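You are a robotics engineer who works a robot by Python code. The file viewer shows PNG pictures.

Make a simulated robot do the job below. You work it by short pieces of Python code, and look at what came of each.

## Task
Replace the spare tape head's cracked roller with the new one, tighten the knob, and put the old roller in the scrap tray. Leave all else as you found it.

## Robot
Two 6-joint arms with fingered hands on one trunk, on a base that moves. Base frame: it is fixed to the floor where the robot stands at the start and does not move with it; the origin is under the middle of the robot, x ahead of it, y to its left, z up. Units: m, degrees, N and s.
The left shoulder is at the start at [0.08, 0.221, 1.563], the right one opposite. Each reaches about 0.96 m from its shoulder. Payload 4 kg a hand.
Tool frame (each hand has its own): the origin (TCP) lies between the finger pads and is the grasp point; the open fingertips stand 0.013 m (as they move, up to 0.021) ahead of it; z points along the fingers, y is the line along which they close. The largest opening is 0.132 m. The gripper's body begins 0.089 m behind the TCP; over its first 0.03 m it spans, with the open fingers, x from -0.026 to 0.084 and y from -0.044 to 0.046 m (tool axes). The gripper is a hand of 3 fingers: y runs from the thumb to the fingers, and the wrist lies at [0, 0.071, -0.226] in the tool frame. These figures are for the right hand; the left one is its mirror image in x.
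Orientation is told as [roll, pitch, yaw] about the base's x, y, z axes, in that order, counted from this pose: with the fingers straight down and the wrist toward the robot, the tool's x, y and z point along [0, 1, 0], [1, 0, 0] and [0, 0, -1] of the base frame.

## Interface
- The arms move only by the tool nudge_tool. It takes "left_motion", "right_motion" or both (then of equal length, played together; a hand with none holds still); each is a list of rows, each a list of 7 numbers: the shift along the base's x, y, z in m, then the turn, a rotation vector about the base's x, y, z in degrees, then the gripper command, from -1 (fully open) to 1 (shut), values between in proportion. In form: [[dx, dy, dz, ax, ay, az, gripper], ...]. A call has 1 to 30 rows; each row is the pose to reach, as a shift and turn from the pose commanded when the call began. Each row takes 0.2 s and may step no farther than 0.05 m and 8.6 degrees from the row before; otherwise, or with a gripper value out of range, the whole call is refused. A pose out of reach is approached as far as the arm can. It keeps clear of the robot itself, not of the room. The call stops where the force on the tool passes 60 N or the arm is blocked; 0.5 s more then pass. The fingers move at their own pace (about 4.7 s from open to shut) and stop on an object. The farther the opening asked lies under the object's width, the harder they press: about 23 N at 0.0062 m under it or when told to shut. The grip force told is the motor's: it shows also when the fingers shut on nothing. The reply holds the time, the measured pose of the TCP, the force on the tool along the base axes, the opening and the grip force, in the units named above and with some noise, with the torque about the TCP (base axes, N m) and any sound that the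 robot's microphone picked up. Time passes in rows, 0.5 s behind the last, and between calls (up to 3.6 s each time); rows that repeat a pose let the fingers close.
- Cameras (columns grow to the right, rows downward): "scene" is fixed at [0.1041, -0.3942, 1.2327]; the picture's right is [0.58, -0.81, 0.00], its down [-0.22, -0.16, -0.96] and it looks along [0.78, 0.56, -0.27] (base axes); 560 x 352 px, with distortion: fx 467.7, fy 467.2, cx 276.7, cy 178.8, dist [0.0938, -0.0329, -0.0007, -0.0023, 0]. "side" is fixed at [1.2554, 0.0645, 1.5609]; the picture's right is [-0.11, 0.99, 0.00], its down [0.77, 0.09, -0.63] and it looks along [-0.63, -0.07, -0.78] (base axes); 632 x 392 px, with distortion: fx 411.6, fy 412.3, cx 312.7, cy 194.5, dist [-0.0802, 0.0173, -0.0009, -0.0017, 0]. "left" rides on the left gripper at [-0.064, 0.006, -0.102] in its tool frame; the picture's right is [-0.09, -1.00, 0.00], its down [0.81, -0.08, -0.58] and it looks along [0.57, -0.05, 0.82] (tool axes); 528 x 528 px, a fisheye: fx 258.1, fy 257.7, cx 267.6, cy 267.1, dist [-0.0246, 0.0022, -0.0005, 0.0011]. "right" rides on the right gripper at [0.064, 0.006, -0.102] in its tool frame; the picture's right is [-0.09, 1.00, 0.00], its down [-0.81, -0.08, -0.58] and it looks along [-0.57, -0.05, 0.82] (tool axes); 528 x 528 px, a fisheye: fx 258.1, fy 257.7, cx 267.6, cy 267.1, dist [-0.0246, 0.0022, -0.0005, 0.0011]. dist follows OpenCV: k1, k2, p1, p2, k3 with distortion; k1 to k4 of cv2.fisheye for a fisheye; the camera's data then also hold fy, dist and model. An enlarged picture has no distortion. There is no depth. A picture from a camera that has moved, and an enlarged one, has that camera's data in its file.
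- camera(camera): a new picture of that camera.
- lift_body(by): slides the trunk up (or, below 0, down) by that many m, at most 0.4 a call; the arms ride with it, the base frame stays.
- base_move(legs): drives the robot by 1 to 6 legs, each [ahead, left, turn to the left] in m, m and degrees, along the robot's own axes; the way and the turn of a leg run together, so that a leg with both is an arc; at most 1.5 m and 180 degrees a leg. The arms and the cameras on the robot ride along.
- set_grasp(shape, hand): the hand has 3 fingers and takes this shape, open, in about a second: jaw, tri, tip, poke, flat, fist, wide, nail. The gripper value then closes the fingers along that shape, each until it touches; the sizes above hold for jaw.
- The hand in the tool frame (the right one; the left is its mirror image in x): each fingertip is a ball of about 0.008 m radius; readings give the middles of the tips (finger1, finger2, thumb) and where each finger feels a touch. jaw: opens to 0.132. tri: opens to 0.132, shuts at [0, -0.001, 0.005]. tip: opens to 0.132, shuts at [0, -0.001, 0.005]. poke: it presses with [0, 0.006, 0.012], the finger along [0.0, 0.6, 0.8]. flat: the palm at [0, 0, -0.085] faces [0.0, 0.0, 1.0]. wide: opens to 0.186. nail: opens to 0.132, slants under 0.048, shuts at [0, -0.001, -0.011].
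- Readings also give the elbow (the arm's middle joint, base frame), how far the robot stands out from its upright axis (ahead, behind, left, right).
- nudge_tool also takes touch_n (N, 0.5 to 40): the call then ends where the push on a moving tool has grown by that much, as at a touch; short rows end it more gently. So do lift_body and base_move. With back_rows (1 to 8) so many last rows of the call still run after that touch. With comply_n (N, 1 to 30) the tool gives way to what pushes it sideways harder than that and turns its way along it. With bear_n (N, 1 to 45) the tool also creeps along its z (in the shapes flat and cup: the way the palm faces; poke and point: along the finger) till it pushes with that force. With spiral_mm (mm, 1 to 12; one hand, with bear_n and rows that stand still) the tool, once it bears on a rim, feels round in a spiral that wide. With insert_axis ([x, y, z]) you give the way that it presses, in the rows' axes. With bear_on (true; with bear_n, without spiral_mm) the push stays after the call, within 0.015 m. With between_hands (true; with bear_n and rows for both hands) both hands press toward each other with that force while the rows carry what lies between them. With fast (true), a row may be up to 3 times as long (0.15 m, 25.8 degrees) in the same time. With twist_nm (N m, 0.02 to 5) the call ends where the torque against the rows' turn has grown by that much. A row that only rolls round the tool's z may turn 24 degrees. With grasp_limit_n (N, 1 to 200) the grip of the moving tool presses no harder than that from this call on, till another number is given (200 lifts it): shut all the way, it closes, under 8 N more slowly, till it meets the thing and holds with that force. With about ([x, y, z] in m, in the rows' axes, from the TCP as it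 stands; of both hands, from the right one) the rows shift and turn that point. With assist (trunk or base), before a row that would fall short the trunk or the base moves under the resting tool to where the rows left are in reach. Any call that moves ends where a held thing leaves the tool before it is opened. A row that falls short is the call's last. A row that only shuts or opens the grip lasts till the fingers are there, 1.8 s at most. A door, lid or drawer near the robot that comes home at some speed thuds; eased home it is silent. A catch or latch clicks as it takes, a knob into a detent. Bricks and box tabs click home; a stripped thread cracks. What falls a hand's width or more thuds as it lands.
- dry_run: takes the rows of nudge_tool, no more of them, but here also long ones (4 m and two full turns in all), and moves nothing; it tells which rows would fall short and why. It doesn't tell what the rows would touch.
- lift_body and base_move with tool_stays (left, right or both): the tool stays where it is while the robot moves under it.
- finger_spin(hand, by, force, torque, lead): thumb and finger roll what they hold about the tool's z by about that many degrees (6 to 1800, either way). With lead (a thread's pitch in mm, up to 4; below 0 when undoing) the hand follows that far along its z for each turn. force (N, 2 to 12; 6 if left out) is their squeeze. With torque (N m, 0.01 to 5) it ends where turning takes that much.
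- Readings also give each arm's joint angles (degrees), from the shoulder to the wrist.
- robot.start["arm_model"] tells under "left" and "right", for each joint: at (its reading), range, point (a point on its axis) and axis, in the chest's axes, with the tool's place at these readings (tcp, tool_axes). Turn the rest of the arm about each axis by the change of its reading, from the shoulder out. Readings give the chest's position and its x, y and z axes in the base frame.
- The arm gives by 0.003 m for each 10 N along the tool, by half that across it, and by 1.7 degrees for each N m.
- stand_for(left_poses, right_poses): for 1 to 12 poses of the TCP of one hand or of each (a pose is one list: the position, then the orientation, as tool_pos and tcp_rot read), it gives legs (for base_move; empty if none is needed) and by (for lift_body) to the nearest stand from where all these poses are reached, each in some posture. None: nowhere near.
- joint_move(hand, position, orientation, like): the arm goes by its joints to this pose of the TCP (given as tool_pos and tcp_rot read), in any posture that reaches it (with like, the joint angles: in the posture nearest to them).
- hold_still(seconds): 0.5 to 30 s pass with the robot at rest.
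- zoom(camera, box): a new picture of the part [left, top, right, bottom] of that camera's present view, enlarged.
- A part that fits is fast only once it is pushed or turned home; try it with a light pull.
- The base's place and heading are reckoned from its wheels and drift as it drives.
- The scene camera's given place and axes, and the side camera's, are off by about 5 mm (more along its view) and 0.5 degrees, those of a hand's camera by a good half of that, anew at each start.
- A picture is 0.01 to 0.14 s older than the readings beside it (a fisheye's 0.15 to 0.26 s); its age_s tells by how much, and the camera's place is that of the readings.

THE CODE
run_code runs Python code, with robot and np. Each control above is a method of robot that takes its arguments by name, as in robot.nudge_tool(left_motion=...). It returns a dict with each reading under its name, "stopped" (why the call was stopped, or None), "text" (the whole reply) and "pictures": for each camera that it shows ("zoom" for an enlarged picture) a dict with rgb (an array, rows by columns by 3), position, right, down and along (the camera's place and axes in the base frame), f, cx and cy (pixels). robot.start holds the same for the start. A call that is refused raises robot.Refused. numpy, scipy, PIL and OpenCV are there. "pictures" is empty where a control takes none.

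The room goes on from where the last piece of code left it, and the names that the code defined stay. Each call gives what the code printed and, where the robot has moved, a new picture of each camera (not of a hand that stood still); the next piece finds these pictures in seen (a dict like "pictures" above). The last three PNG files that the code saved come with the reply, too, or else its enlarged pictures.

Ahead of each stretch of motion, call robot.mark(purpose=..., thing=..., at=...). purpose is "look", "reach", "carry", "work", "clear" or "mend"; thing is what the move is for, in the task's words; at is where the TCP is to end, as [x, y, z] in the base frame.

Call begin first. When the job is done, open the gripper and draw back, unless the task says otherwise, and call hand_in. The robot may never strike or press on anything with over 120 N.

Request:
begin()

```text
The code runs in /workdir/runs/start0.
time_s: 0.0
left_tool_pos: [0.6433, 0.2295, 0.9979]
left_tcp_rot: [0.0, 0.2, 0.0]
left_force: [0.1, 0.1, 0.0]
left_torque: [-0.03, -0.01, -0.02]
left_finger_gap: 0.1319
left_grip_force: 0.0
left_shape: jaw
left_fingertips: [[-0.0116, 0.0741, 0.0052], [0.0119, 0.0739, 0.0055], [-0.0001, -0.0749, 0.0044]]
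left_joint angles: [0.8, 48.8, 0.0, 27.3, -0.5, -116.1, -0.8]
left_elbow: [0.3864, 0.2251, 1.3438]
right_tool_pos: [0.6438, -0.2228, 0.998]
right_tcp_rot: [0.0, 0.1, 0.0]
right_force: [0.1, 0.7, -0.7]
right_torque: [0.0, 0.03, 0.01]
right_finger_gap: 0.1317
right_grip_force: 0.0
right_shape: jaw
right_fingertips: [[0.0121, 0.0742, 0.0049], [-0.0118, 0.0743, 0.0052], [-0.0007, -0.0751, 0.0038]]
right_joint angles: [0.2, 48.9, 0.0, 27.4, -0.2, -116.1, -0.2]
right_elbow: [0.389, -0.2195, 1.3431]
trunk travel left (down, up): [-0.816, 0.024]
robot x, y, heading: [-0.0031, 0.0017, -0.0]
stands out: [0.77, 0.29, 0.293, 0.293]
chest position: [0.0071, -0.0002, 1.564]
chest axes: [[1.0, 0.0, -0.004], [0.0, 1.0, 0.0], [0.004, 0.0, 1.0]]
at 0 s; pictures: scene, right, left, side
```

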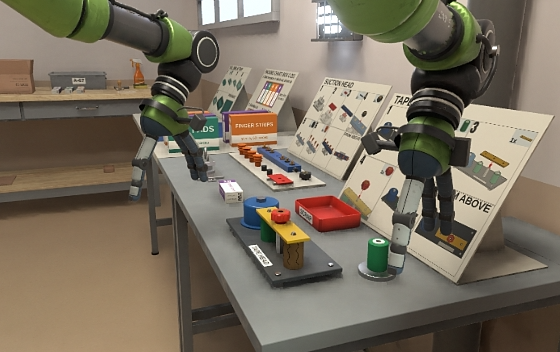

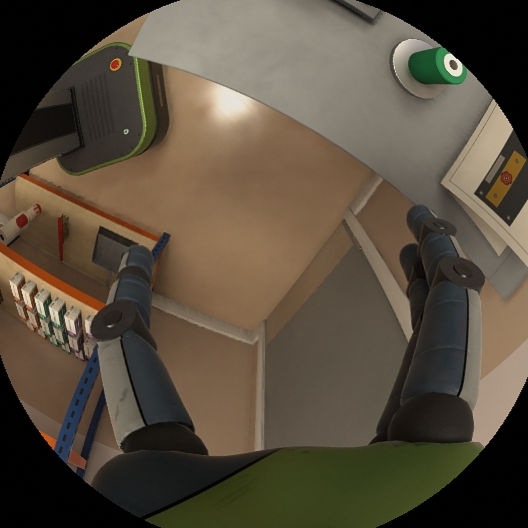

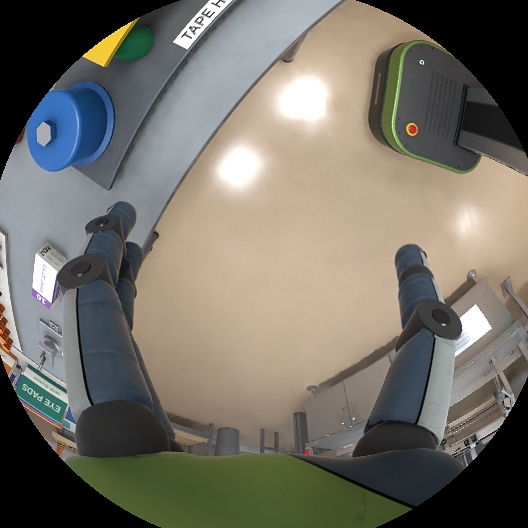

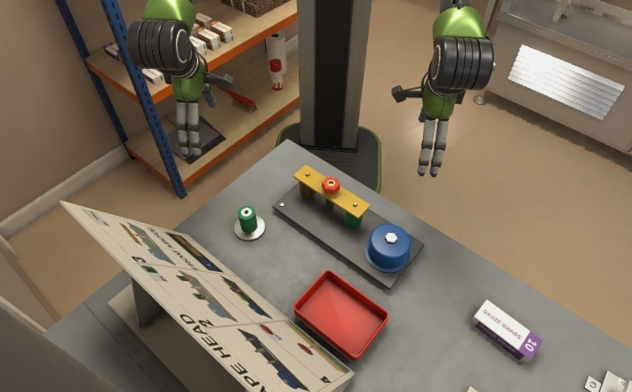

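```python
from PIL import Image
import json
print(robot.start.keys())
def sv(p,name):
    Image.fromarray(np.asarray(p['rgb']).astype(np.uint8)).save(name)
z=robot.zoom(camera='scene',box=[215,175,365,295]); p1=z['pictures']['zoom']; sv(p1,'a.png'); print(z['text']); print({k:v for k,v in p1.items() if k!='rgb'}, p1['rgb'].shape)
z=robot.zoom(camera='side',box=[260,150,430,300]); p2=z['pictures']['zoom']; sv(p2,'b.png')
z=robot.zoom(camera='scene',box=[335,80,560,290]); p3=z['pictures']['zoom']; sv(p3,'c.png')
print(robot.start['arm_model'])
```

```text
dict_keys(['stopped', 'text', 'time_s', 'left_tool_pos', 'left_tcp_rot', 'left_force', 'left_torque', 'left_finger_gap', 'left_grip_force', 'left_shape', 'left_fingertips', 'left_joint angles', 'left_elbow', 'right_tool_pos', 'right_tcp_rot', 'right_force', 'right_torque', 'right_finger_gap', 'right_grip_force', 'right_shape', 'right_fingertips', 'right_joint angles', 'right_elbow', 'trunk travel left (down, up)', 'robot x, y, heading', 'stands out', 'chest position', 'chest axes', 'pictures', 'arm_model'])
2.93 times; it has an f, cx and cy of its own
{'position': array([ 0.1041, -0.3942,  1.2327]), 'right': array([ 0.5823, -0.813 ,  0.    ]), 'down': array([-0.2199, -0.1575, -0.9627]), 'along': array([ 0.7826,  0.5606, -0.2705]), 'f': 1369.9, 'cx': 241.0, 'cy': 11.0, 'age_s': 0.08} (350, 560, 3)
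{'left': {'at': [0.76, 48.83, 0.0, 27.28, -0.54, -116.09, -0.82], 'range': [[-107.0, 107.0], [-66.0, 124.0], [0.0, 0.0], [2.0, 147.0], [-164.0, 164.0], [-115.0, 115.0], [-172.0, 172.0]], 'point': [[0.0734, 0.2208, 0.104], [0.0738, 0.2208, 0.0004], [0.1588, 0.2219, -0.0733], [0.3819, 0.2249, -0.2166], [0.4793, 0.2262, -0.2794], [0.7053, 0.2291, -0.3343], [0.6605, 0.2291, -0.3881]], 'axis': [[-0.004, 0.0, 1.0], [0.0132, -0.9999, 0.0], [0.0, 0.0, 0.0], [0.0132, -0.9999, 0.0], [-0.9716, -0.0128, 0.2362], [0.011, -0.9999, -0.009], [0.6395, 0.0001, 0.7688]], 'slides': [False, False, False, False, False, False, False], 'tcp': [0.6355, 0.2291, -0.5602], 'tool_axes': [[0.0, 1.0, -0.0001], [1.0, 0.0, 0.0043], [0.0043, -0.0001, -1.0]]}, 'right': {'at': [0.23, 48.88, 0.0, 27.35, -0.17, -116.09, -0.25], 'range': [[-107.0, 107.0], [-66.0, 124.0], [0.0, 0.0], [2.0, 147.0], [-164.0, 164.0], [-115.0, 115.0], [-172.0, 172.0]], 'point': [[0.0734, -0.2208, 0.104], [0.0738, -0.2208, 0.0004], [0.1589, -0.2212, -0.0732], [0.3821, -0.2221, -0.2164], [0.4796, -0.2225, -0.2789], [0.7057, -0.2234, -0.3334], [0.6611, -0.2234, -0.3873]], 'axis': [[0.004, 0.0, -1.0], [-0.004, -1.0, 0.0], [0.0, 0.0, 0.0], [-0.004, -1.0, 0.0], [0.9722, -0.0039, -0.2342], [-0.0033, -1.0, 0.0028], [-0.6379, 0.0, -0.7701]], 'slides': [False, False, False, False, False, False, False], 'tcp': [0.6364, -0.2234, -0.5594], 'tool_axes': [[0.0, 1.0, 0.0], [1.0, 0.0, 0.0063], [0.0063, 0.0, -1.0]]}}
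at 0 s; pictures: a.png, b.png, c.png
```

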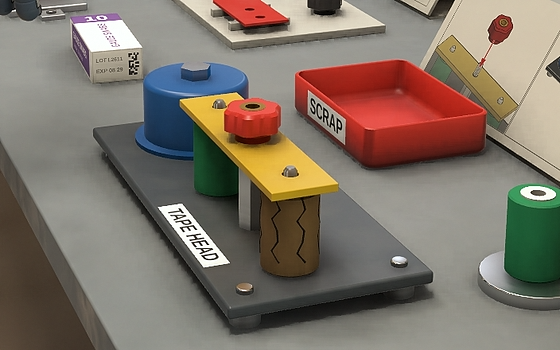

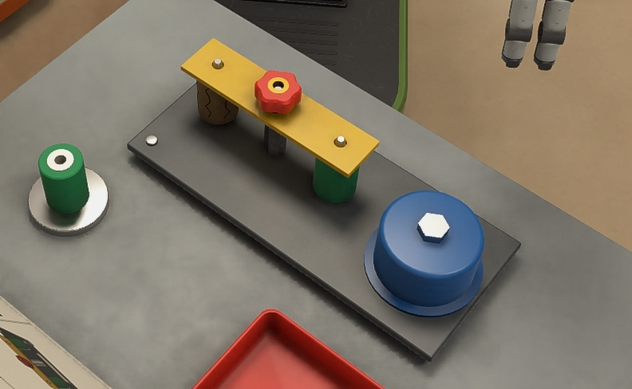

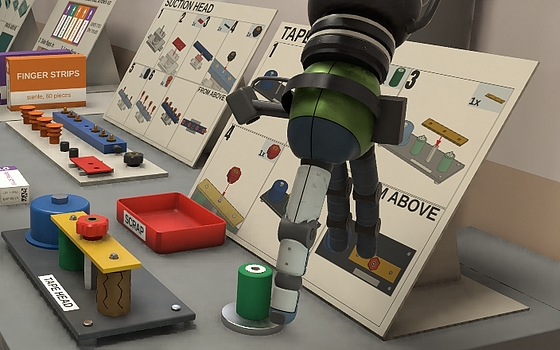

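```python
def zm(cam,box,name=None):
    z=robot.zoom(camera=cam,box=box); p=z['pictures']['zoom']
    if name: sv(p,name)
    return p
zm('scene',[465,110,545,200],'a.png')
zm('side',[60,190,360,392],'b.png')
zm('scene',[335,140,425,240],'c.png')
```

```text
at 0 s; pictures: a.png, b.png, c.png
```

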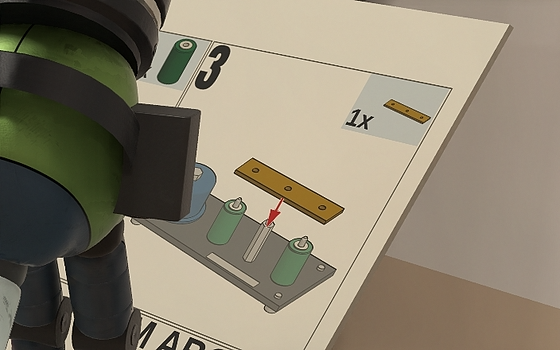

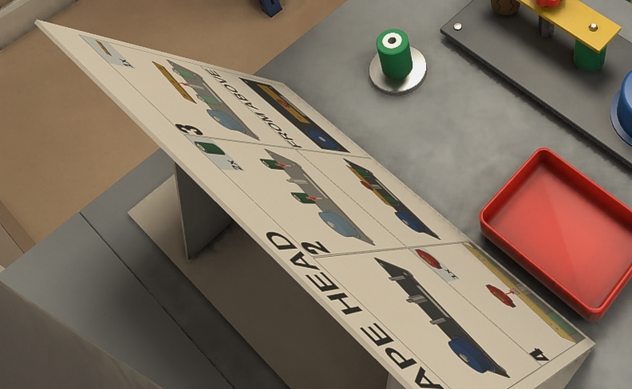

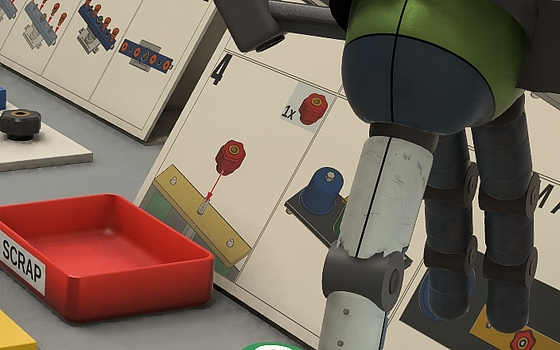

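```python
S1=zm('scene',[240,200,333,275],'a.png')
D1=zm('side',[280,160,385,232],'b.png')
R1=zm('right',[380,15,490,115],'c.png')
for p in (S1,D1,R1): print({k:v for k,v in p.items() if k!='rgb'}, p['rgb'].shape)
```

```text
{'position': array([ 0.1041, -0.3942,  1.2327]), 'right': array([ 0.5823, -0.813 ,  0.    ]), 'down': array([-0.2199, -0.1575, -0.9627]), 'along': array([ 0.7826,  0.5606, -0.2705]), 'f': 2187.3, 'cx': 234.0, 'cy': -99.1, 'age_s': 0.08} (350, 560, 3)
{'position': array([1.2554, 0.0645, 1.5609]), 'right': array([-0.1101,  0.9939,  0.    ]), 'down': array([ 0.7722,  0.0856, -0.6296]), 'along': array([-0.6258, -0.0693, -0.7769]), 'f': 2222.8, 'cx': 208.0, 'cy': 186.3, 'age_s': 0.081} (389, 632, 3)
{'position': array([ 0.6512, -0.1593,  1.0997]), 'right': array([ 0.9958, -0.0915, -0.0022]), 'down': array([-0.0736, -0.8143,  0.5758]), 'along': array([-0.0545, -0.5732, -0.8177]), 'f': 330.2, 'cx': -180.3, 'cy': 707.9, 'age_s': 0.226} (528, 528, 3)
at 0 s; pictures: a.png, b.png, c.png
```

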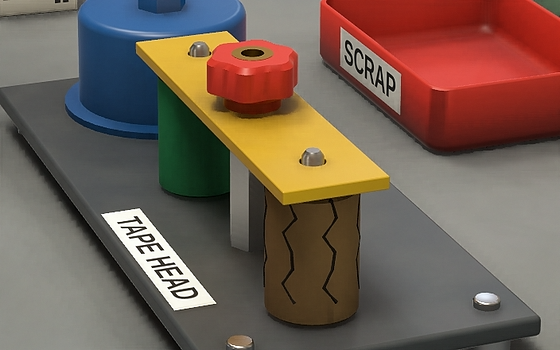

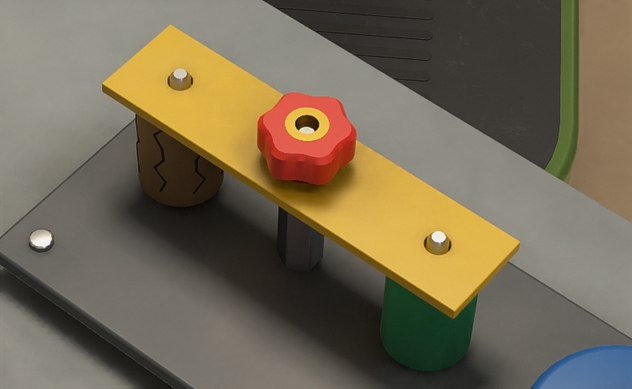

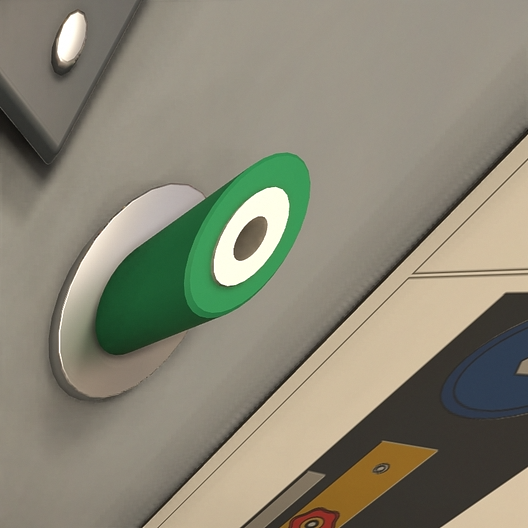

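```python
import cv2
def ray(p,u,v):
    if 'dist' in p and p.get('dist') is not None:
        K=np.array([[p['f'],0,p['cx']],[0,p.get('fy',p['f']),p['cy']],[0,0,1.]])
        pt=np.array([[[u,v]]],float)
        if 'fish' in str(p.get('model','')):
            x,y=cv2.fisheye.undistortPoints(pt,K,np.array(p['dist'],float))[0,0]
        else:
            x,y=cv2.undistortPoints(pt,K,np.array(p['dist'],float))[0,0]
    else:
        x=(u-p['cx'])/p['f']; y=(v-p['cy'])/p.get('fy',p['f'])
    d=x*np.array(p['right'])+y*np.array(p['down'])+np.array(p['along'])
    return np.array(p['position'],float), d/np.linalg.norm(d)
def tri(*obs):
    A=np.zeros((3,3));b=np.zeros(3);rs=[]
    for p,u,v in obs:
        o,d=ray(p,u,v); M=np.eye(3)-np.outer(d,d); A+=M; b+=M@o; rs.append((o,M))
    X=np.linalg.solve(A,b)
    return X,[round(float(np.linalg.norm(M@(X-o)))*1000,2) for o,M in rs]
def onz(p,u,v,z):
    o,d=ray(p,u,v); return o+d*(z-o[2])/d[2]
def proj(p,X):
    d=np.array(X,float)-np.array(p['position'])
    c=np.array([d@p['right'],d@p['down'],d@p['along']])
    if 'dist' in p and p.get('dist') is not None:
        K=np.array([[p['f'],0,p['cx']],[0,p.get('fy',p['f']),p['cy']],[0,0,1.]])
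        if 'fish' in str(p.get('model','')):
            return cv2.fisheye.projectPoints(c.reshape(1,1,3),np.zeros(3),np.zeros(3),K,np.array(p['dist'],float))[0][0,0]
        return cv2.projectPoints(c.reshape(1,1,3),np.zeros(3),np.zeros(3),K,np.array(p['dist'],float))[0][0,0]
    return np.array([p['cx']+p['f']*c[0]/c[2],p['cy']+p.get('fy',p['f'])*c[1]/c[2]])
np.set_printoptions(precision=4,suppress=True)
P0=robot.start['pictures']
print({k:v for k,v in P0['right'].items() if k!='rgb'})
pts={'knob':((254,53),(307,123)),'pinOld':((313,150),(180,73)),'pinG':((199,43),(439,237)),
'c1':((282,194),(171,26)),'c2':((389,177),(103,85)),'c3':((136,42),(520,242)),'c4':((227,32),(455,312)),'screw':((487,298),(41,238))}
for k,(a,b) in pts.items(): print(k,*tri((S1,*a),(D1,*b)))
print('newroller',*tri((p1,539,193),(p2,60,159)))
print('newroller3',*tri((p1,539,193),(p2,60,159),(R1,251,238)))
print('newroller sr',*tri((p1,539,193),(R1,251,238)))
print('newroller dr',*tri((p2,60,159),(R1,251,238)))
print('screw3',*tri((S1,487,298),(D1,41,238),(R1,71,37)))
print('hex',*tri((p1,195,66),(p2,433,226)), *tri((p1,195,66),(p2,433,226),(P0['left'],43,133)))
S2=zm('scene',[345,225,425,285],'a.png')
D2=zm('side',[205,195,290,248],'b.png')
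L1=zm('left',[20,0,250,200],'c.png')
```

```text
{'position': array([ 0.6512, -0.1593,  1.0997]), 'right': array([ 0.9958, -0.0915, -0.0022]), 'down': array([-0.0736, -0.8143,  0.5758]), 'along': array([-0.0545, -0.5732, -0.8177]), 'f': 258.1, 'cx': 267.6, 'cy': 267.1, 'fy': 257.7, 'dist': array([-0.0246,  0.0022, -0.0005,  0.0011]), 'model': 'fisheye', 'age_s': 0.226}
knob [0.7342 0.0449 0.9571] [2.72, 2.72]
pinOld [ 0.7008 -0.0045  0.9411] [3.27, 3.27]
pinG [0.7678 0.0951 0.9409] [2.92, 2.92]
c1 [ 0.6724 -0.0112  0.9361] [3.53, 3.53]
c2 [ 0.7058 -0.0329  0.9363] [3.42, 3.42]
c3 [0.7635 0.1238 0.9366] [2.83, 2.83]
c4 [0.7965 0.1022 0.9362] [2.75, 2.75]
screw [ 0.7403 -0.0541  0.8832] [3.43, 3.43]
newroller [ 0.795  -0.1131  0.9205] [3.41, 3.41]
newroller3 [ 0.7964 -0.1114  0.9216] [2.99, 4.5, 2.69]
newroller sr [ 0.8014 -0.1071  0.9171] [0.36, 0.36]
newroller dr [ 0.7974 -0.1123  0.9236] [3.24, 3.24]
screw3 [ 0.742  -0.0526  0.8845] [3.26, 4.37, 2.62]
hex [0.8321 0.1635 0.9335] [3.22, 3.22] [0.832  0.1641 0.9332] [2.91, 3.59, 0.96]
at 0 s; pictures: a.png, b.png, c.png
```

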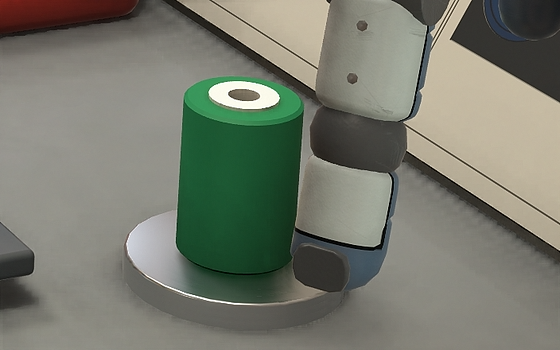

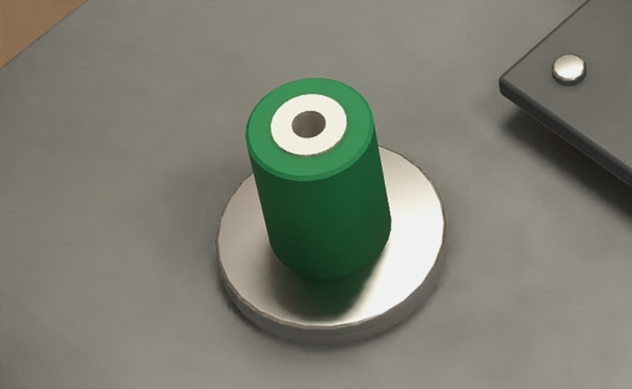

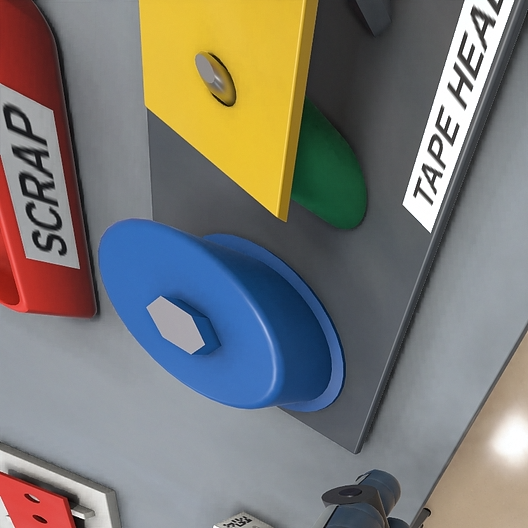

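```python
from scipy.spatial.transform import Rotation as Rot
from scipy.optimize import least_squares
S3=zm('scene',[285,185,375,241],'a.png')
D3=zm('side',[275,265,415,365],'b.png')
S4=zm('scene',[220,210,350,295],'c.png')
print({k:v for k,v in L1.items() if k!='rgb'})
```

```text
{'position': array([0.6494, 0.1654, 1.0985]), 'right': array([-0.9958, -0.0913,  0.0033]), 'down': array([-0.0728,  0.8147,  0.5753]), 'along': array([-0.0552,  0.5727, -0.8179]), 'f': 254.5, 'cx': 545.6, 'cy': 545.6, 'age_s': 0.17}
at 0 s; pictures: a.png, b.png, c.png
```

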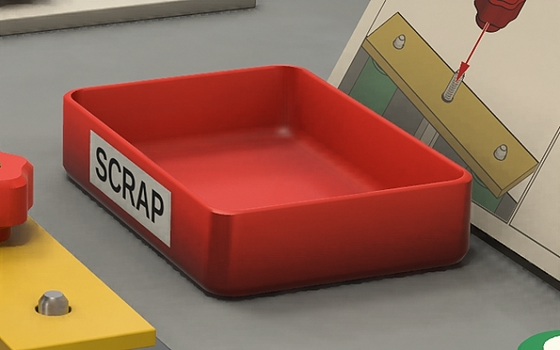

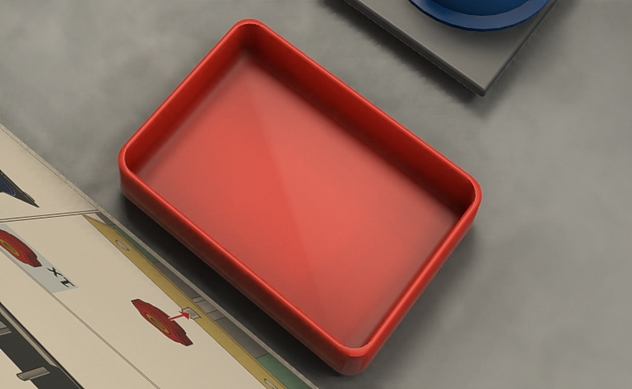

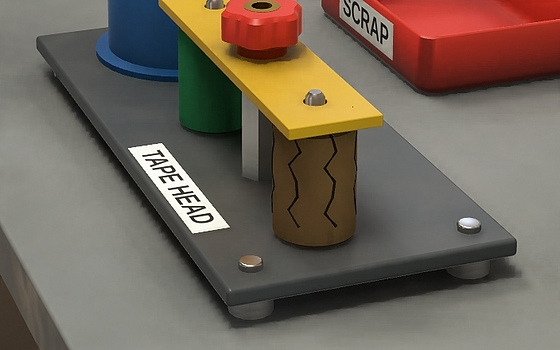

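```python
# obs: name -> list of (camname, pic, u, v, sigma_px)
OBS={}
def ob(n,c,p,u,v,s=1.0): OBS.setdefault(n,[]).append((c,{k:p[k] for k in p if k!='rgb'},u,v,s))
for k,(a,b) in pts.items():
    ob(k,'scene',S1,*a,1.5); ob(k,'side',D1,*b,1.5)
ob('screw','right',R1,71,37,2)
ob('new','scene',S2,244,95,1.5); ob('new','side',D2,309,124,1.5); ob('new','right',R1,251,238,1.5)
ob('hex','scene',p1,195,66); ob('hex','side',p2,433,226); ob('hex','left',L1,175,325,1.5)
ob('pinG','left',L1,205,69,2); ob('c3','left',L1,277,218,2); ob('c4','left',L1,146,105,2)
ob('b_far_l','scene',S4,37,38,2); ob('b_far_l','side',p2,521,243,1.5); ob('b_far_l','left',L1,356,452,2)
ob('b_near_r','scene',S4,516,240,2); ob('b_near_r','side',D2,500,80,3); ob('b_near_r','right',R1,52,153,5)
ob('lab1','scene',S4,128,147,1.5); ob('lab1','left',L1,430,233,1.5)
ob('lab2','scene',S4,157,143,1.5); ob('lab2','left',L1,403,205,1.5)
ob('s1','scene',S3,91,130,2); ob('s1','left',L1,26,258,2)
ob('s2','scene',S3,91,181,2); ob('s2','left',L1,79,269,2)
CAMS=['scene','side','left','right']
SIG={'scene':(.005,.005,.008,.5),'side':(.005,.005,.008,.5),'left':(.003,.003,.004,.3),'right':(.003,.003,.004,.3)}
CAL={c:np.zeros(6) for c in CAMS}
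def corr(p,e):
    B=np.array([p['right'],p['down'],p['along']],float).T
    u,_,vt=np.linalg.svd(B); B=u@vt
    q={k:p[k] for k in p}
    q['position']=np.array(p['position'])+B@e[:3]
    B2=B@Rot.from_rotvec(np.radians(e[3:])).as_matrix()
    q['right'],q['down'],q['along']=B2.T
    return q
def BA(extra=None,verbose=True):
    names=[n for n in OBS if len(OBS[n])>1]
    X0=[tri(*[(p,u,v) for c,p,u,v,s in OBS[n]])[0] for n in names]
    x0=np.concatenate([np.concatenate([CAL[c] for c in CAMS]),np.ravel(X0)])
    def un(x): return {c:x[6*i:6*i+6] for i,c in enumerate(CAMS)},{n:x[24+3*i:27+3*i] for i,n in enumerate(names)}
    def res(x):
        E,X=un(x); r=[]
        for c in CAMS: r+=list(E[c][:3]/np.array(SIG[c][:3]))+list(E[c][3:]/SIG[c][3])
        for n in names:
            for c,p,u,v,s in OBS[n]: r+=list((proj(corr(p,E[c]),X[n])-[u,v])/s)
        if extra: r+=list(extra(E,X))
        return np.array(r)
    sc=np.concatenate([np.tile([.003]*3+[.3]*3,4),np.full(3*len(names),.003)])
    o=least_squares(res,x0,x_scale=sc,loss='soft_l1',f_scale=2)
    E,X=un(o.x); sd=np.sqrt(np.diag(np.linalg.inv(o.jac.T@o.jac))); SE,SX=un(sd)
    CAL.update(E)
    if verbose:
        for c in CAMS: print(c,E[c],SE[c])
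        for n in names: print(n,X[n],(SX[n]*1000).round(1),[ (c[:2],float(np.linalg.norm(proj(corr(p,E[c]),X[n])-[u,v]).round(1))) for c,p,u,v,s in OBS[n]])
    return X
def ex0(E,X):
    z=np.array([X[k][2] for k in('c1','c2','c3','c4')]); 
    return list((z-z.mean())/.0003)+[(X['pinG'][2]-X['pinOld'][2])/.0003,(X['b_far_l'][2]-X['b_near_r'][2])/.0005]
X=BA(ex0)
C=lambda c,p: corr(p,CAL[c])
def t2(a,ua,b,ub): return tri((C('scene',a),*ua),(C('side',b),*ub))
print('tray',t2(S3,(219,212),D3,(247,21)),t2(S3,(469,176),D3,(121,159)),t2(S3,(290,67),D3,(354,354)),t2(S3,(67,94),D3,(479,191)))
print('disc',t2(S2,(236,256),D2,(331,234)))
print('board top', t2(p3,(537,61),P0['side'],(62,202)))
for uv in [(289,140),(50,332),(631,352)]: print('table',onz(C('side',P0['side']),*uv,.862))
for uv in [(384,339),(222,228)]: print('board foot',onz(C('scene',p3),*uv,.862))
print('gauze',[onz(C('side',P0['side']),*uv,.89) for uv in [(486,299),(472,318),(526,356),(540,337)]])
```

```text
scene [ 0.0022 -0.0017 -0.0005 -0.0946 -0.0795 -0.0776] [0.0036 0.0032 0.0054 0.1836 0.2362 0.2483]
side [ 0.0021 -0.0003  0.0021  0.0637  0.2301  0.0281] [0.004  0.0041 0.0055 0.3057 0.2843 0.2559]
left [-0.0017  0.0005  0.0001 -0.0643 -0.1401 -0.0363] [0.0023 0.0024 0.0028 0.2787 0.2438 0.2704]
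right [-0.0018  0.0003  0.0019 -0.0206 -0.0673 -0.0485] [0.0024 0.0024 0.0028 0.278  0.2862 0.2831]
knob [0.735  0.0475 0.9579] [2.4 2.3 3. ] [('sc', 0.9), ('si', 0.8)]
pinOld [ 0.7016 -0.0018  0.9418] [2.4 2.3 3. ] [('sc', 0.2), ('si', 0.1)]
pinG [0.7684 0.0975 0.9418] [2.5 2.4 3. ] [('sc', 0.1), ('si', 0.3), ('le', 0.4)]
c1 [ 0.6732 -0.0085  0.9369] [2.4 2.3 3.1] [('sc', 0.7), ('si', 0.8)]
c2 [ 0.7064 -0.0303  0.937 ] [2.4 2.3 3.1] [('sc', 0.2), ('si', 0.2)]
c3 [0.7641 0.1266 0.9371] [2.5 2.5 3.1] [('sc', 0.9), ('si', 0.7), ('le', 1.0)]
c4 [0.797  0.1045 0.937 ] [2.6 2.5 3.1] [('sc', 0.2), ('si', 0.7), ('le', 0.6)]
screw [ 0.7405 -0.0516  0.884 ] [2.5 2.4 3.4] [('sc', 0.4), ('si', 0.5), ('ri', 0.7)]
new [ 0.795  -0.1102  0.9209] [2.6 2.4 3.1] [('sc', 0.1), ('si', 0.2), ('ri', 0.2)]
hex [0.8328 0.1659 0.9345] [2.7 2.7 3.1] [('sc', 0.8), ('si', 0.8), ('le', 0.5)]
b_far_l [0.8043 0.2393 0.8796] [2.9 3.2 3.5] [('sc', 1.0), ('si', 0.8), ('le', 1.1)]
b_near_r [ 0.7441 -0.0711  0.8797] [2.6 2.4 3.4] [('sc', 1.2), ('si', 0.5), ('ri', 3.2)]
lab1 [0.7212 0.1111 0.8815] [2.5 2.5 3.4] [('sc', 0.8), ('le', 0.8)]
lab2 [0.7328 0.1027 0.8819] [2.5 2.5 3.4] [('sc', 1.5), ('le', 1.2)]
s1 [0.944  0.1431 0.8899] [4.1 2.9 3.7] [('sc', 0.0), ('le', 0.0)]
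s2 [0.9444 0.1432 0.8701] [4.2 3.  3.8] [('sc', 0.6), ('le', 0.5)]
tray (array([0.8895, 0.0569, 0.8941]), [0.64, 0.64]) (array([0.9662, 0.0054, 0.8952]), [0.46, 0.46]) (array([1.0395, 0.1144, 0.8941]), [0.68, 0.68]) (array([0.9631, 0.1662, 0.894 ]), [0.04, 0.04])
disc (array([ 0.7953, -0.1106,  0.8701]), [0.24, 0.24])
board top (array([ 0.9548, -0.3103,  1.127 ]), [1.18, 1.18])
table [ 0.5259 -0.0684  0.862 ]
table [ 1.052  -0.4194  0.862 ]
table [0.9818 0.5996 0.862 ]
board foot [ 0.8372 -0.2301  0.862 ]
board foot [1.0268 0.0375 0.862 ]
gauze [array([0.9159, 0.3409, 0.89  ]), array([0.954 , 0.3113, 0.89  ]), array([1.0126, 0.3938, 0.89  ]), array([0.9782, 0.4245, 0.89  ])]
at 0 s; pictures: none, as the robot has not moved
```

```python
AM=robot.start['arm_model']
R0=np.array([[0,1,0],[1,0,0],[0,0,-1.]]).T
def Rtool(rpy): return Rot.from_euler('xyz',rpy,degrees=True).as_matrix()@R0
def rotm(a,t):
    a=a/np.linalg.norm(a); K=np.array([[0,-a[2],a[1]],[a[2],0,-a[0]],[-a[1],a[0],0]]); return np.eye(3)+np.sin(t)*K+(1-np.cos(t))*K@K
J=[0,1,3,4,5,6]
def fk(h,q):
    m=AM[h]; R=np.eye(3); t=np.zeros(3); ps=[]
    for i,j in enumerate(J):
        p=np.array(m['point'][j]); ps.append(R@p+t)
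        r=rotm(np.array(m['axis'][j]),np.radians(q[i]-m['at'][j])); t=R@(p-r@p)+t; R=R@r
    return R@np.array(m['tcp'])+t, R@np.array(m['tool_axes']).T, ps
def ik(h,p,R,q0=None):
    m=AM[h]
    if q0 is None: q0=np.array([m['at'][j] for j in J])
    def f(q):
        a,b,_=fk(h,q); return np.r_[(a-p)*100,Rot.from_matrix(b@R.T).as_rotvec()*20]
    lo=np.array([-107,-66,8,-175,-150,-200.]);hi=np.array([107,124,147,175,-1,200.])
    o=least_squares(f,np.clip(q0,lo+1,hi-1),bounds=(lo,hi),max_nfev=40)
    return o.x,np.linalg.norm(o.fun)
def ikw(h,pos,yaw,base,dz,q0=None):
    Rb=rotm(np.array([0,0,1.]),np.radians(base[2])); c=np.array([base[0],base[1],1.56+dz])+Rb@[0.01,0,0]
    return ik(h,Rb.T@(np.array(pos)-c),Rb.T@Rtool([0,0,yaw]),q0)
K=X['knob'].copy(); U=X['pinG']-X['pinOld']; U[2]=0; U/=np.linalg.norm(U); N=np.array([U[1],-U[0],0]); HY=np.degrees(np.arctan2(N[1],N[0])); print(U,N,HY)
def W(n,u,z): return np.array([K[0],K[1],0])+n*N+u*U+[0,0,z]
def NU(p): d=np.array(p)-K; return np.array([d@N,d@U,p[2]])
TR=np.array([0.9645,0.0857,0.894])
for k in ('new','pinOld','hex','b_far_l','b_near_r'): print(k,NU(X[k]))
print('tray',NU(TR),'board',NU([0.8372,-0.2301,.862]),NU([1.0268,0.0375,.862]),NU([0.9548,-0.3103,1.127]),'corner',NU([0.5259,-0.0684,.862]))
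for (bn,bu,hd,dz) in [(-0.47,0.06,HY,0),(-0.47,0.06,HY,-0.08),(-0.45,-0.1,-15,-0.05),(-0.44,-0.25,0,-0.05)]:
    b=W(bn,bu,0); b=[b[0],b[1],hd]; print('base',np.round(b,3),dz)
    for h,nm,p,ys in [('right','knob',W(0,0,.953),(0,45,90)),('left','plate',W(0,0,.935),(0,-180)),('right','plate',W(0,0,.935),(0,180)),('right','tray',[*TR[:2],.905],(45,90,135)),('right','new',[*X['new'][:2],.91],(0,45,90)),('right','oldup',W(0,-.06,1.0),(0,45,90))]:
        for y in ys:
            q,e=ikw(h,p,HY+y,b,dz); print('  ',h,nm,y,q.round(0),round(e,2))
```

```text
[0.5581 0.8298 0.    ] [ 0.8298 -0.5581  0.    ] -33.92175309839412
new [ 0.1378 -0.0974  0.9209]
pinOld [-0.0002 -0.0596  0.9418]
hex [0.0151 0.1528 0.9345]
b_far_l [-0.0495  0.1978  0.8796]
b_near_r [ 0.0737 -0.0933  0.8797]
tray [0.1691 0.1598 0.894 ] board [ 0.2397 -0.1733  0.862 ] [0.2477 0.1545 0.862 ] [ 0.3821 -0.1742  1.127 ] corner [-0.1088 -0.2129  0.862 ]
base [  0.378   0.36  -33.922] 0
   right knob 0 [ -19.   16.   75.   16. -128.   25.] 0.0
   right knob 45 [ -26.   16.   75.  -15. -128.  -25.] 0.0
   right knob 90 [ -31.   10.   82.  -36. -112.  -67.] 0.0
   left plate 0 [ -32.   26.   56.   22. -116.   36.] 0.0
   left plate -180 [-32.   5.  87.  -6. -57. 200.] 6.63
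   right plate 0 [ -19.   16.   71.   15. -125.   24.] 0.0
   right plate 180 [ -27.   -4.   97.  -20.  -57. -147.] 0.0
   right tray 45 [-31.  51.  12.  -9. -88. -11.] 7.36
   right tray 90 [-35.  50.  12. -32. -77. -44.] 5.74
   right tray 135 [-36.  49.  12. -47. -58. -74.] 2.85
   right new 0 [ -6.  48.  12.   4. -99.   5.] 0.84
   right new 45 [-11.  48.  12. -21. -95. -29.] 0.14
   right new 90 [-14.  29.  47. -38. -89. -70.] 0.0
   right oldup 0 [ -12.   13.   86.   12. -139.   19.] 0.0
   right oldup 45 [ -19.   12.   88.  -23. -135.  -37.] 0.0
   right oldup 90 [ -24.    6.   95.  -40. -114.  -79.] 0.0
base [  0.378   0.36  -33.922] -0.08
   right knob 0 [ -19.   16.   88.   20. -141.   31.] 0.0
   right knob 45 [ -26.   16.   88.  -19. -141.  -30.] 0.0
   right knob 90 [ -31.   11.   95.  -40. -122.  -76.] 0.0
   left plate 0 [ -32.   25.   72.   26. -130.   43.] 0.0
   left plate -180 [-35.   7.  99. -10. -71. 200.] 6.13
   right plate 0 [ -19.   16.   85.   19. -138.   29.] 0.0
   right plate 180 [ -27.   -4.  109.  -18.  -70. -152.] 0.0
   right tray 45 [-31.  57.  12.  -9. -98. -12.] 4.63
   right tray 90 [-35.  56.  12. -32. -88. -48.] 2.88
   right tray 135 [-36.  50.  23. -42. -71. -85.] 0.0
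   right new 0 [  -6.   38.   46.    5. -124.    7.] 0.0
   right new 45 [ -11.   35.   51.  -24. -119.  -39.] 0.0
   right new 90 [ -14.   26.   67.  -39. -101.  -80.] 0.0
   right oldup 0 [ -12.   15.   97.   17. -150.   24.] 0.36
   right oldup 45 [ -19.   14.   98.  -30. -146.  -46.] 0.0
   right oldup 90 [ -24.    9.  106.  -45. -124.  -89.] 0.0
base [  0.306   0.216 -15.   ] -0.05
   right knob 0 [ -18.   13.   87.   31. -130.   51.] 0.0
   right knob 45 [ -25.   15.   84.   -1. -139.   -2.] 0.0
   right knob 90 [ -31.   12.   88.  -32. -129.  -54.] 0.0
   left plate 0 [ -34.   24.   68.   13. -131.   20.] 0.0
   left plate -180 [-38.   2.  98. -12. -63. 200.] 0.6
   right plate 0 [ -18.   13.   85.   29. -127.   49.] 0.0
   right plate 180 [ -32.   -3.  104.  -31.  -75. -128.] 0.0
   right tray 45 [-25.  55.  12.  -1. -95.  -1.] 5.84
   right tray 90 [-28.  54.  12. -26. -88. -37.] 4.71
   right tray 135 [-31.  53.  12. -42. -70. -69.] 1.94
   right new 0 [  -1.   26.   61.   15. -124.   24.] 0.0
   right new 45 [  -7.   26.   61.  -15. -124.  -24.] 0.0
   right new 90 [ -11.   20.   70.  -36. -109.  -66.] 0.0
   right oldup 0 [ -12.    9.  101.   32. -141.   50.] 0.0
   right oldup 45 [ -19.   10.   98.   -9. -149.  -13.] 0.0
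   right oldup 90 [ -26.    7.  103.  -39. -133.  -67.] 0.0
base [0.23  0.086 0.   ] -0.05
   right knob 0 [ -17.   19.   79.   35. -121.   63.] 0.0
   right knob 45 [ -22.   23.   72.   10. -135.   15.] 0.0
   right knob 90 [ -28.   22.   75.  -24. -131.  -38.] 0.0
   left plate 0 [ -32.   30.   58.   -1. -129.   -3.] 0.0
   left plate -180 [-31.   6.  93.   2. -59. 177.] 0.0
   right plate 0 [ -17.   19.   76.   34. -118.   61.] 0.0
   right plate 180 [ -32.    6.   93.  -36.  -82. -115.] 0.0
   right tray 45 [-18.  56.  12.   5. -90.   6.] 8.41
   right tray 90 [-22.  55.  12. -21. -86. -29.] 7.71
   right tray 135 [-24.  54.  12. -40. -70. -61.] 5.24
   right new 0 [   2.   26.   61.   23. -120.   38.] 0.0
   right new 45 [  -4.   29.   57.   -6. -125.   -9.] 0.0
   right new 90 [  -9.   24.   65.  -31. -115.  -53.] 0.0
   right oldup 0 [ -12.   12.   96.   38. -132.   66.] 0.0
   right oldup 45 [ -18.   16.   91.    8. -147.   12.] 0.0
   right oldup 90 [ -24.   14.   93.  -31. -139.  -50.] 0.0
at 0 s; pictures: none, as the robot has not moved
```

```python
import time
def feas(h,pos,b,dz,step=15):
    out=[]
    for sgn in (1,-1):
        q=None
        for y in range(0,sgn*226,sgn*step):
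            q,e=ikw(h,pos,HY+y,b,dz,q)
            if e<0.02 and q[4]>-111 and abs(q[5])<165 and q[2]>22: out.append(y)
    out=sorted(set(out)); rs=[]
    for y in out:
        if rs and y-rs[-1][1]==step: rs[-1][1]=y
        else: rs.append([y,y])
    return rs
T=[('knob',W(0,0,.953)),('plate',W(0,0,.935)),('up',W(0,0,.99)),('old',W(0,-.06,.92)),('oldup',W(0,-.06,1.0)),('new',[*X['new'][:2],.91]),('tray',[*W(.16,.135,0)[:2],.905])]
t=time.time()
for (bn,bu,hd,dz) in [(-0.49,0.0,HY,0),(-0.49,-0.06,HY,-0.03),(-0.47,0.12,HY,-0.05),(-0.47,-0.15,-15,-0.03),(-0.44,-0.25,0,0)]:
    b=W(bn,bu,0); b=[b[0],b[1],hd]; print('base',bn,bu,np.round(b,3),dz)
    for nm,p in T: print('  ',nm,'L',feas('left',p,b,dz),'R',feas('right',p,b,dz))
print(time.time()-t)
zm('scene',[130,190,390,352],'a.png'); Lz=zm('left',[250,10,480,200],'b.png'); Rz=zm('right',[50,20,250,200],'c.png')
```

```text
base -0.49 0.0 [  0.328   0.321 -33.922] 0
   knob L [[-195, -105], [45, 135]] R [[-135, -45], [105, 195]]
   plate L [[-195, -90], [30, 135]] R [[-135, -30], [90, 195]]
   up L [[-195, -105], [45, 135]] R [[-135, -45], [105, 195]]
   old L [[-195, -75], [15, 135]] R [[-135, -45], [90, 180]]
   oldup L [[-195, -120], [45, 120]] R [[-135, -60], [105, 180]]
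   new L [[120, 135]] R [[-150, -75]]
   tray L [[-165, -105], [90, 150]] R []
base -0.49 -0.06 [  0.295   0.271 -33.922] -0.03
   knob L [[-180, -105], [60, 135]] R [[-120, -45], [105, 195]]
   plate L [[-180, -105], [60, 135]] R [[-120, -30], [105, 195]]
   up L [[-180, -105], [75, 135]] R [[-120, -45], [120, 195]]
   old L [[-195, -105], [45, 135]] R [[-135, -45], [105, 195]]
   oldup L [[-195, -120], [60, 135]] R [[-135, -60], [120, 195]]
   new L [[-195, -135], [75, 135]] R []
   tray L [] R []
base -0.47 0.12 [  0.412   0.409 -33.922] -0.05
   knob L [[-195, -120], [30, 120]] R [[-150, -75], [105, 180]]
   plate L [[-210, -105], [30, 120]] R [[-150, -75], [105, 180]]
   up L [[-195, -120], [45, 120]] R [[-150, -90], [105, 180]]
   old L [[-15, 120]] R [[-150, -75], [90, 165]]
   oldup L [[-210, -120], [30, 120]] R [[-150, -90], [105, 165]]
   new L [] R [[-165, -60], [60, 165]]
   tray L [] R []
base -0.47 -0.15 [  0.261   0.185 -15.   ] -0.03
   knob L [[-165, -90], [60, 150]] R [[-120, -30], [120, 210]]
   plate L [[-165, -90], [60, 150]] R [[-120, -30], [120, 210]]
   up L [[-165, -105], [75, 150]] R [[-120, -45], [135, 210]]
   old L [[-180, -90], [45, 150]] R [[-120, -30], [120, 210]]
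   oldup L [[-180, -105], [75, 135]] R [[-120, -60], [135, 195]]
   new L [[-180, -135], [105, 150]] R [[-135, -15], [75, 195]]
   tray L [[-165, -120], [135, 165]] R []
base -0.44 -0.25 [0.23  0.086 0.   ] 0
   knob L [[-165, -60], [60, 165]] R [[-105, -15], [135, 225]]
   plate L [[-165, -60], [60, 165]] R [[-105, -15], [120, 225]]
   up L [[-165, -75], [75, 165]] R [[-105, -30], [135, 225]]
   old L [[-165, -45], [30, 165]] R [[-105, -15], [120, 210]]
   oldup L [[-165, -90], [75, 150]] R [[-105, -30], [135, 210]]
   new L [] R [[-120, 0], [75, 195]]
   tray L [] R []
19.45736312866211
at 0 s; pictures: a.png, b.png, c.png
```

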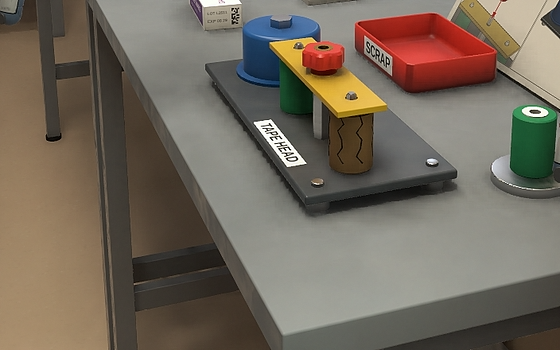

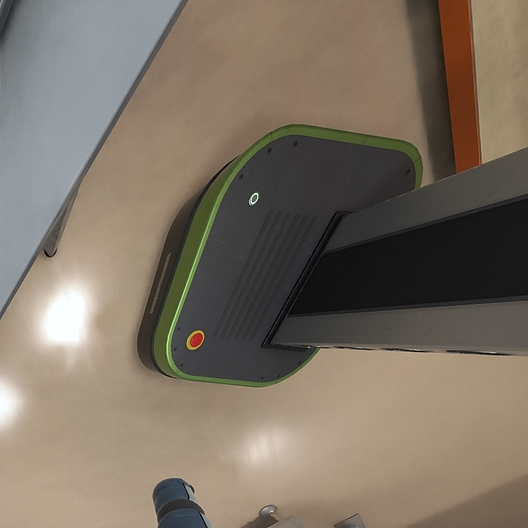

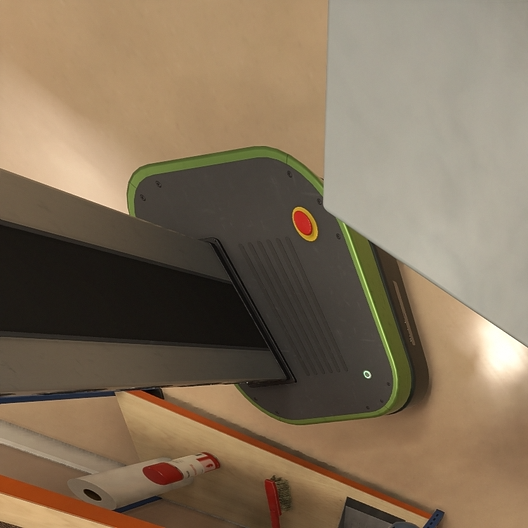

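```python
leg=onz(C('left',Lz),50,254,0); print('leg',leg,NU(leg))
for uv in [(140,350),(160,260),(190,200),(225,165)]: print('base floor edge',onz(C('left',Lz),*uv,0.03))
print('estop',tri((C('left',Lz),195,340),(C('right',Rz),304,221)))
o,d=ray(C('scene',P0['scene']),186,340); print([ (o+d*t).round(3) for t in (0.8,0.9,1.0,1.1)])
for b,dz in [([0.25,0,0],0),([0.30,0,0],0),([0.30,0.05,0],0),([0.25,0.05,-10],0)]:
    print('base',b,dz)
    for nm,p in T: print('  ',nm,'L',feas('left',p,b,dz),'R',feas('right',p,b,dz))
```

```text
leg [ 0.5916 -0.0627  0.    ] [-0.0576 -0.1715  0.    ]
base floor edge [0.2108 0.1679 0.03  ]
base floor edge [ 0.2368 -0.0752  0.03  ]
base floor edge [ 0.2014 -0.2033  0.03  ]
base floor edge [ 0.1353 -0.2719  0.03  ]
estop (array([0.1698, 0.1299, 0.2845]), [1.88, 1.88])
[array([0.549, 0.098, 0.787]), array([0.604, 0.159, 0.732]), array([0.66 , 0.221, 0.676]), array([0.715, 0.283, 0.62 ])]
base [0.25, 0, 0] 0
   knob L [[-150, -60], [90, 165]] R [[-90, 0], [135, 225]]
   plate L [[-150, -60], [75, 180]] R [[-90, 15], [120, 225]]
   up L [[-150, -75], [90, 165]] R [[-90, -15], [150, 225]]
   old L [[-165, -60], [60, 165]] R [[-105, 0], [135, 225]]
   oldup L [[-165, -90], [90, 165]] R [[-90, -15], [150, 225]]
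   new L [[-165, -90], [90, 165]] R [[-120, 0], [90, 210]]
   tray L [] R []
base [0.3, 0, 0] 0
   knob L [[-150, -75], [90, 165]] R [[-90, 0], [150, 225]]
   plate L [[-150, -60], [75, 165]] R [[-90, 0], [135, 225]]
   up L [[-150, -75], [90, 165]] R [[-90, -15], [150, 225]]
   old L [[-165, -75], [75, 165]] R [[-90, 0], [135, 225]]
   oldup L [[-165, -90], [90, 165]] R [[-90, -15], [165, 225]]
   new L [] R [[-120, -15], [105, 210]]
   tray L [[-150, -90], [120, 180]] R []
base [0.3, 0.05, 0] 0
   knob L [[-165, -75], [75, 165]] R [[-90, -15], [150, 225]]
   plate L [[-165, -75], [75, 165]] R [[-90, 0], [135, 225]]
   up L [[-165, -90], [90, 165]] R [[-90, -15], [150, 225]]
   old L [[-165, -75], [60, 150]] R [[-105, -15], [135, 225]]
   oldup L [[-165, -90], [75, 150]] R [[-105, -30], [150, 225]]
   new L [] R [[-120, -15], [105, 210]]
   tray L [[-150, -105], [135, 180]] R [[-105, -75], [180, 225]]
base [0.25, 0.05, -10] 0
   knob L [[-165, -75], [75, 165]] R [[-105, 0], [120, 225]]
   plate L [[-165, -60], [75, 165]] R [[-105, 15], [120, 225]]
   up L [[-150, -75], [90, 165]] R [[-105, -15], [135, 225]]
   old L [[-165, -75], [60, 165]] R [[-105, 0], [120, 225]]
   oldup L [[-165, -90], [90, 150]] R [[-105, -30], [150, 225]]
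   new L [] R [[-120, 210]]
   tray L [[-150, -105], [135, 180]] R []
at 0 s; pictures: none, as the robot has not moved
```

```python
for (bn,bu,hd,dz) in [(-0.42,0.0,HY,0),(-0.42,0.06,HY,0),(-0.42,0.14,HY,0),(-0.40,0.12,HY,0),(-0.44,-0.03,HY,0)]:
    b=W(bn,bu,0); b=[b[0],b[1],hd]; print('base',bn,bu,np.round(b,3),dz)
    for nm,p in T: print('  ',nm,'L',feas('left',p,b,dz),'R',feas('right',p,b,dz))
```

```text
base -0.42 0.0 [  0.386   0.282 -33.922] 0
   knob L [[-195, -105], [45, 135]] R [[-135, -45], [105, 195]]
   plate L [[-195, -105], [45, 135]] R [[-135, -45], [105, 195]]
   up L [[-195, -120], [60, 135]] R [[-135, -60], [120, 195]]
   old L [[-210, -105], [30, 120]] R [[-135, -45], [90, 195]]
   oldup L [[-195, -120], [45, 120]] R [[-135, -60], [120, 180]]
   new L [[-195, -135], [60, 135]] R [[-150, -15], [45, 180]]
   tray L [[-180, 150]] R [[-135, -90], [165, 195]]
base -0.42 0.06 [  0.42    0.332 -33.922] 0
   knob L [[-195, -120], [30, 120]] R [[-135, -60], [105, 195]]
   plate L [[-195, -105], [30, 120]] R [[-135, -45], [105, 195]]
   up L [[-195, -120], [45, 120]] R [[-135, -60], [120, 180]]
   old L [[-210, -105], [0, 120]] R [[-150, -60], [90, 180]]
   oldup L [[-210, -120], [30, 120]] R [[-150, -75], [105, 180]]
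   new L [[-210, -165], [90, 120]] R [[-150, -30], [45, 165]]
   tray L [] R [[-135, -75], [135, 195]]
base -0.42 0.14 [  0.465   0.398 -33.922] 0
   knob L [[-210, -105], [15, 120]] R [[-150, -75], [90, 180]]
   plate L [[-210, -105], [15, 120]] R [[-150, -60], [90, 180]]
   up L [[-210, -120], [30, 120]] R [[-150, -75], [105, 180]]
   old L [[0, 105]] R [[-165, -75], [75, 165]]
   oldup L [[-210, -120], [15, 105]] R [[-165, -90], [90, 165]]
   new L [] R [[-165, -45], [45, 165]]
   tray L [] R []
base -0.4 0.12 [  0.47    0.37  -33.922] 0
   knob L [[-210, -120], [30, 120]] R [[-150, -60], [105, 180]]
   plate L [[-210, -105], [15, 120]] R [[-150, -60], [90, 180]]
   up L [[-210, -135], [30, 120]] R [[-150, -75], [105, 180]]
   old L [[-210, 105]] R [[-150, -60], [75, 165]]
   oldup L [[-210, -135], [30, 105]] R [[-150, -90], [105, 165]]
   new L [[-210, -195]] R [[-165, -60], [60, 165]]
   tray L [] R []
base -0.44 -0.03 [  0.353   0.268 -33.922] 0
   knob L [[-195, -105], [45, 135]] R [[-120, -45], [105, 195]]
   plate L [[-195, -105], [45, 135]] R [[-120, -30], [105, 195]]
   up L [[-195, -120], [60, 135]] R [[-120, -45], [120, 195]]
   old L [[-195, -105], [30, 135]] R [[-135, -45], [90, 195]]
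   oldup L [[-195, -120], [45, 120]] R [[-135, -60], [120, 195]]
   new L [[-195, -120], [60, 135]] R []
   tray L [] R []
at 0 s; pictures: none, as the robot has not moved
```

```python
for uv in [(481,100),(560,130),(631,160)]: print('machine',onz(C('side',P0['side']),*uv,0),onz(C('side',P0['side']),*uv,0.1))
for uv in [(185,198),(298,110)]: print('shelf',onz(C('side',P0['side']),*uv,0))
B=W(-0.42,0.06,0); B=[B[0],B[1],HY]; print(B)
def gq(gap): return float(np.clip(1-2*gap/0.132,-1,1))
def ss(t): return t*t*(3-2*t)
def ease(n,a=0.25):
    t=np.arange(1,n+1)/n; v=1/(1-a)
    return np.where(t<a,v*t*t/(2*a),np.where(t>1-a,1-v*(1-t)**2/(2*a),v*(t-a/2)))
n=26; s=ease(n,0.2)
pR=np.array(robot.start['right_tool_pos']); pL=np.array(robot.start['left_tool_pos'])
tR=np.array([0.42,-0.10,1.04]); tL=np.array([0.46,0.25,1.04])
sp=ss(np.clip((s-0.3)/0.7,0,1))
rowsR=[[*((tR-pR)*b),0,0,150*a,-1+(gq(0.06)+1)*a] for a,b in zip(s,sp)]
rowsL=[[*((tL-pL)*b),0,0,-150*a,-1+(gq(0.065)+1)*a] for a,b in zip(s,sp)]
for h,p,rows in (('right',pR,rowsR),('left',pL,rowsL)):
    q=None
    for i,r in enumerate(rows):
        q,e=ikw(h,p+r[:3],r[5],[0,0,0],0,q)
        if i%3==1: print(h,i,q.round(0),round(e,2))
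print(robot.dry_run(left_motion=rowsL,right_motion=rowsR)['text'])
q=np.array([-25,0,95,-30,-70,-120.])
for nm,p in T:
    for y in (135,150,180): print(nm,y,*[np.round(v,1) for v in ikw('right',p,HY+y,B,0,q)])
print('plate L',ikw('left',W(0,0,.935),HY-180,B,0,np.array([-25,0,95,-30,-70,-120.])))
```

```text
machine [-0.8618  0.8843  0.    ] [-0.7261  0.8318  0.1   ]
machine [-0.6426  1.315   0.    ] [-0.521   1.2349  0.1   ]
machine [-0.4423  1.6642  0.    ] [-0.3335  1.5617  0.1   ]
shelf [ 0.0839 -0.681   0.    ]
shelf [-0.6316 -0.2191  0.    ]
[np.float64(0.41998137311567224), np.float64(0.3316697799182154), np.float64(-33.92175309839412)]
right 1 [  -0.   49.   27.   -2. -116.   -3.] 0.0
right 4 [  -2.   47.   30.  -11. -116.  -17.] 0.0
right 7 [  -4.   43.   38.  -24. -114.  -38.] 0.0
right 10 [  -7.   34.   54.  -34. -111.  -60.] 0.0
right 13 [ -12.   21.   77.  -40. -109.  -80.] 0.0
right 16 [ -19.    8.   97.  -41. -105.  -96.] 0.0
right 19 [ -26.   -2.  110.  -40.  -99. -109.] 0.0
right 22 [ -30.   -7.  117.  -36.  -91. -121.] 0.0
right 25 [ -30.   -9.  119.  -34.  -88. -126.] 0.0
left 1 [   0.   49.   27.   -2. -116.   -4.] 0.0
left 4 [  -1.   47.   30.  -12. -116.  -18.] 0.0
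left 7 [  -3.   43.   39.  -24. -114.  -39.] 0.0
left 10 [  -5.   34.   54.  -34. -110.  -61.] 0.0
left 13 [  -6.   22.   76.  -40. -105.  -84.] 0.0
left 16 [  -6.    9.   96.  -40.  -97. -105.] 0.0
left 19 [  -5.   -2.  111.  -34.  -87. -125.] 0.0
left 22 [  -2.   -8.  118.  -24.  -78. -143.] 0.0
left 25 [  -1.   -9.  119.  -20.  -75. -150.] 0.0
every row is in reach
left fingertips at the last pose, as now bent (base frame): [[0.387, 0.223, 1.036], [0.399, 0.202, 1.036], [0.522, 0.287, 1.038]]
right fingertips at the last pose, as now bent (base frame): [[0.347, -0.074, 1.037], [0.359, -0.053, 1.037], [0.482, -0.138, 1.038]]
knob 135 [ -36.5   -4.2   99.5  -39.4  -88.8 -100. ] 0.0
knob 150 [ -35.7   -6.9  102.2  -36.5  -79.  -112.5] 0.0
knob 180 [ -31.4  -11.1  106.2  -22.3  -61.6 -143.9] 0.0
plate 135 [-36.6  -4.1  96.4 -39.4 -86.5 -98.1] 0.0
plate 150 [ -35.7   -6.8   99.1  -36.9  -76.6 -110.6] 0.0
plate 180 [ -31.4  -11.   103.1  -22.9  -58.8 -142.5] 0.0
up 135 [ -36.5   -4.   105.5  -39.4  -93.6 -103.9] 0.0
up 150 [ -35.7   -6.7  108.2  -36.   -84.  -116.2] 0.0
up 180 [ -31.4  -10.9  112.2  -21.2  -67.3 -146.4] 0.0
old 135 [ -27.9   -8.8   98.5  -38.6  -79.1 -103.2] 0.0
old 150 [ -26.5  -11.3  100.8  -34.9  -69.  -116.7] 0.0
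old 180 [ -20.9  -14.8  103.8  -16.8  -52.4 -153.2] 0.0
oldup 135 [ -27.9   -8.7  111.8  -37.8  -89.6 -111.5] 0.0
oldup 150 [ -26.5  -11.3  114.2  -32.9  -80.1 -124.4] 0.0
oldup 180 [ -20.9  -14.9  117.2  -14.6  -65.2 -157.4] 0.0
new 135 [ -15.     9.4   76.4  -36.8  -68.1 -111.3] 0.0
new 150 [ -13.5    7.1   79.4  -30.9  -59.4 -127. ] 0.0
new 180 [  -9.     4.5   82.6   -7.7  -47.9 -167.9] 0.0
tray 135 [-37.9  37.   32.6 -42.6 -70.1 -81.9] 0.0
tray 150 [-37.4  31.2  42.8 -41.4 -63.5 -97. ] 0.0
tray 180 [ -34.9   24.4   54.1  -29.5  -48.1 -131.1] 0.0
plate L (array([ -46.7765,    0.6388,   91.3188,  -30.772 ,  -65.6984, -126.9535]), np.float64(3.1776933002238366e-14))
at 0 s; pictures: scene, side
```

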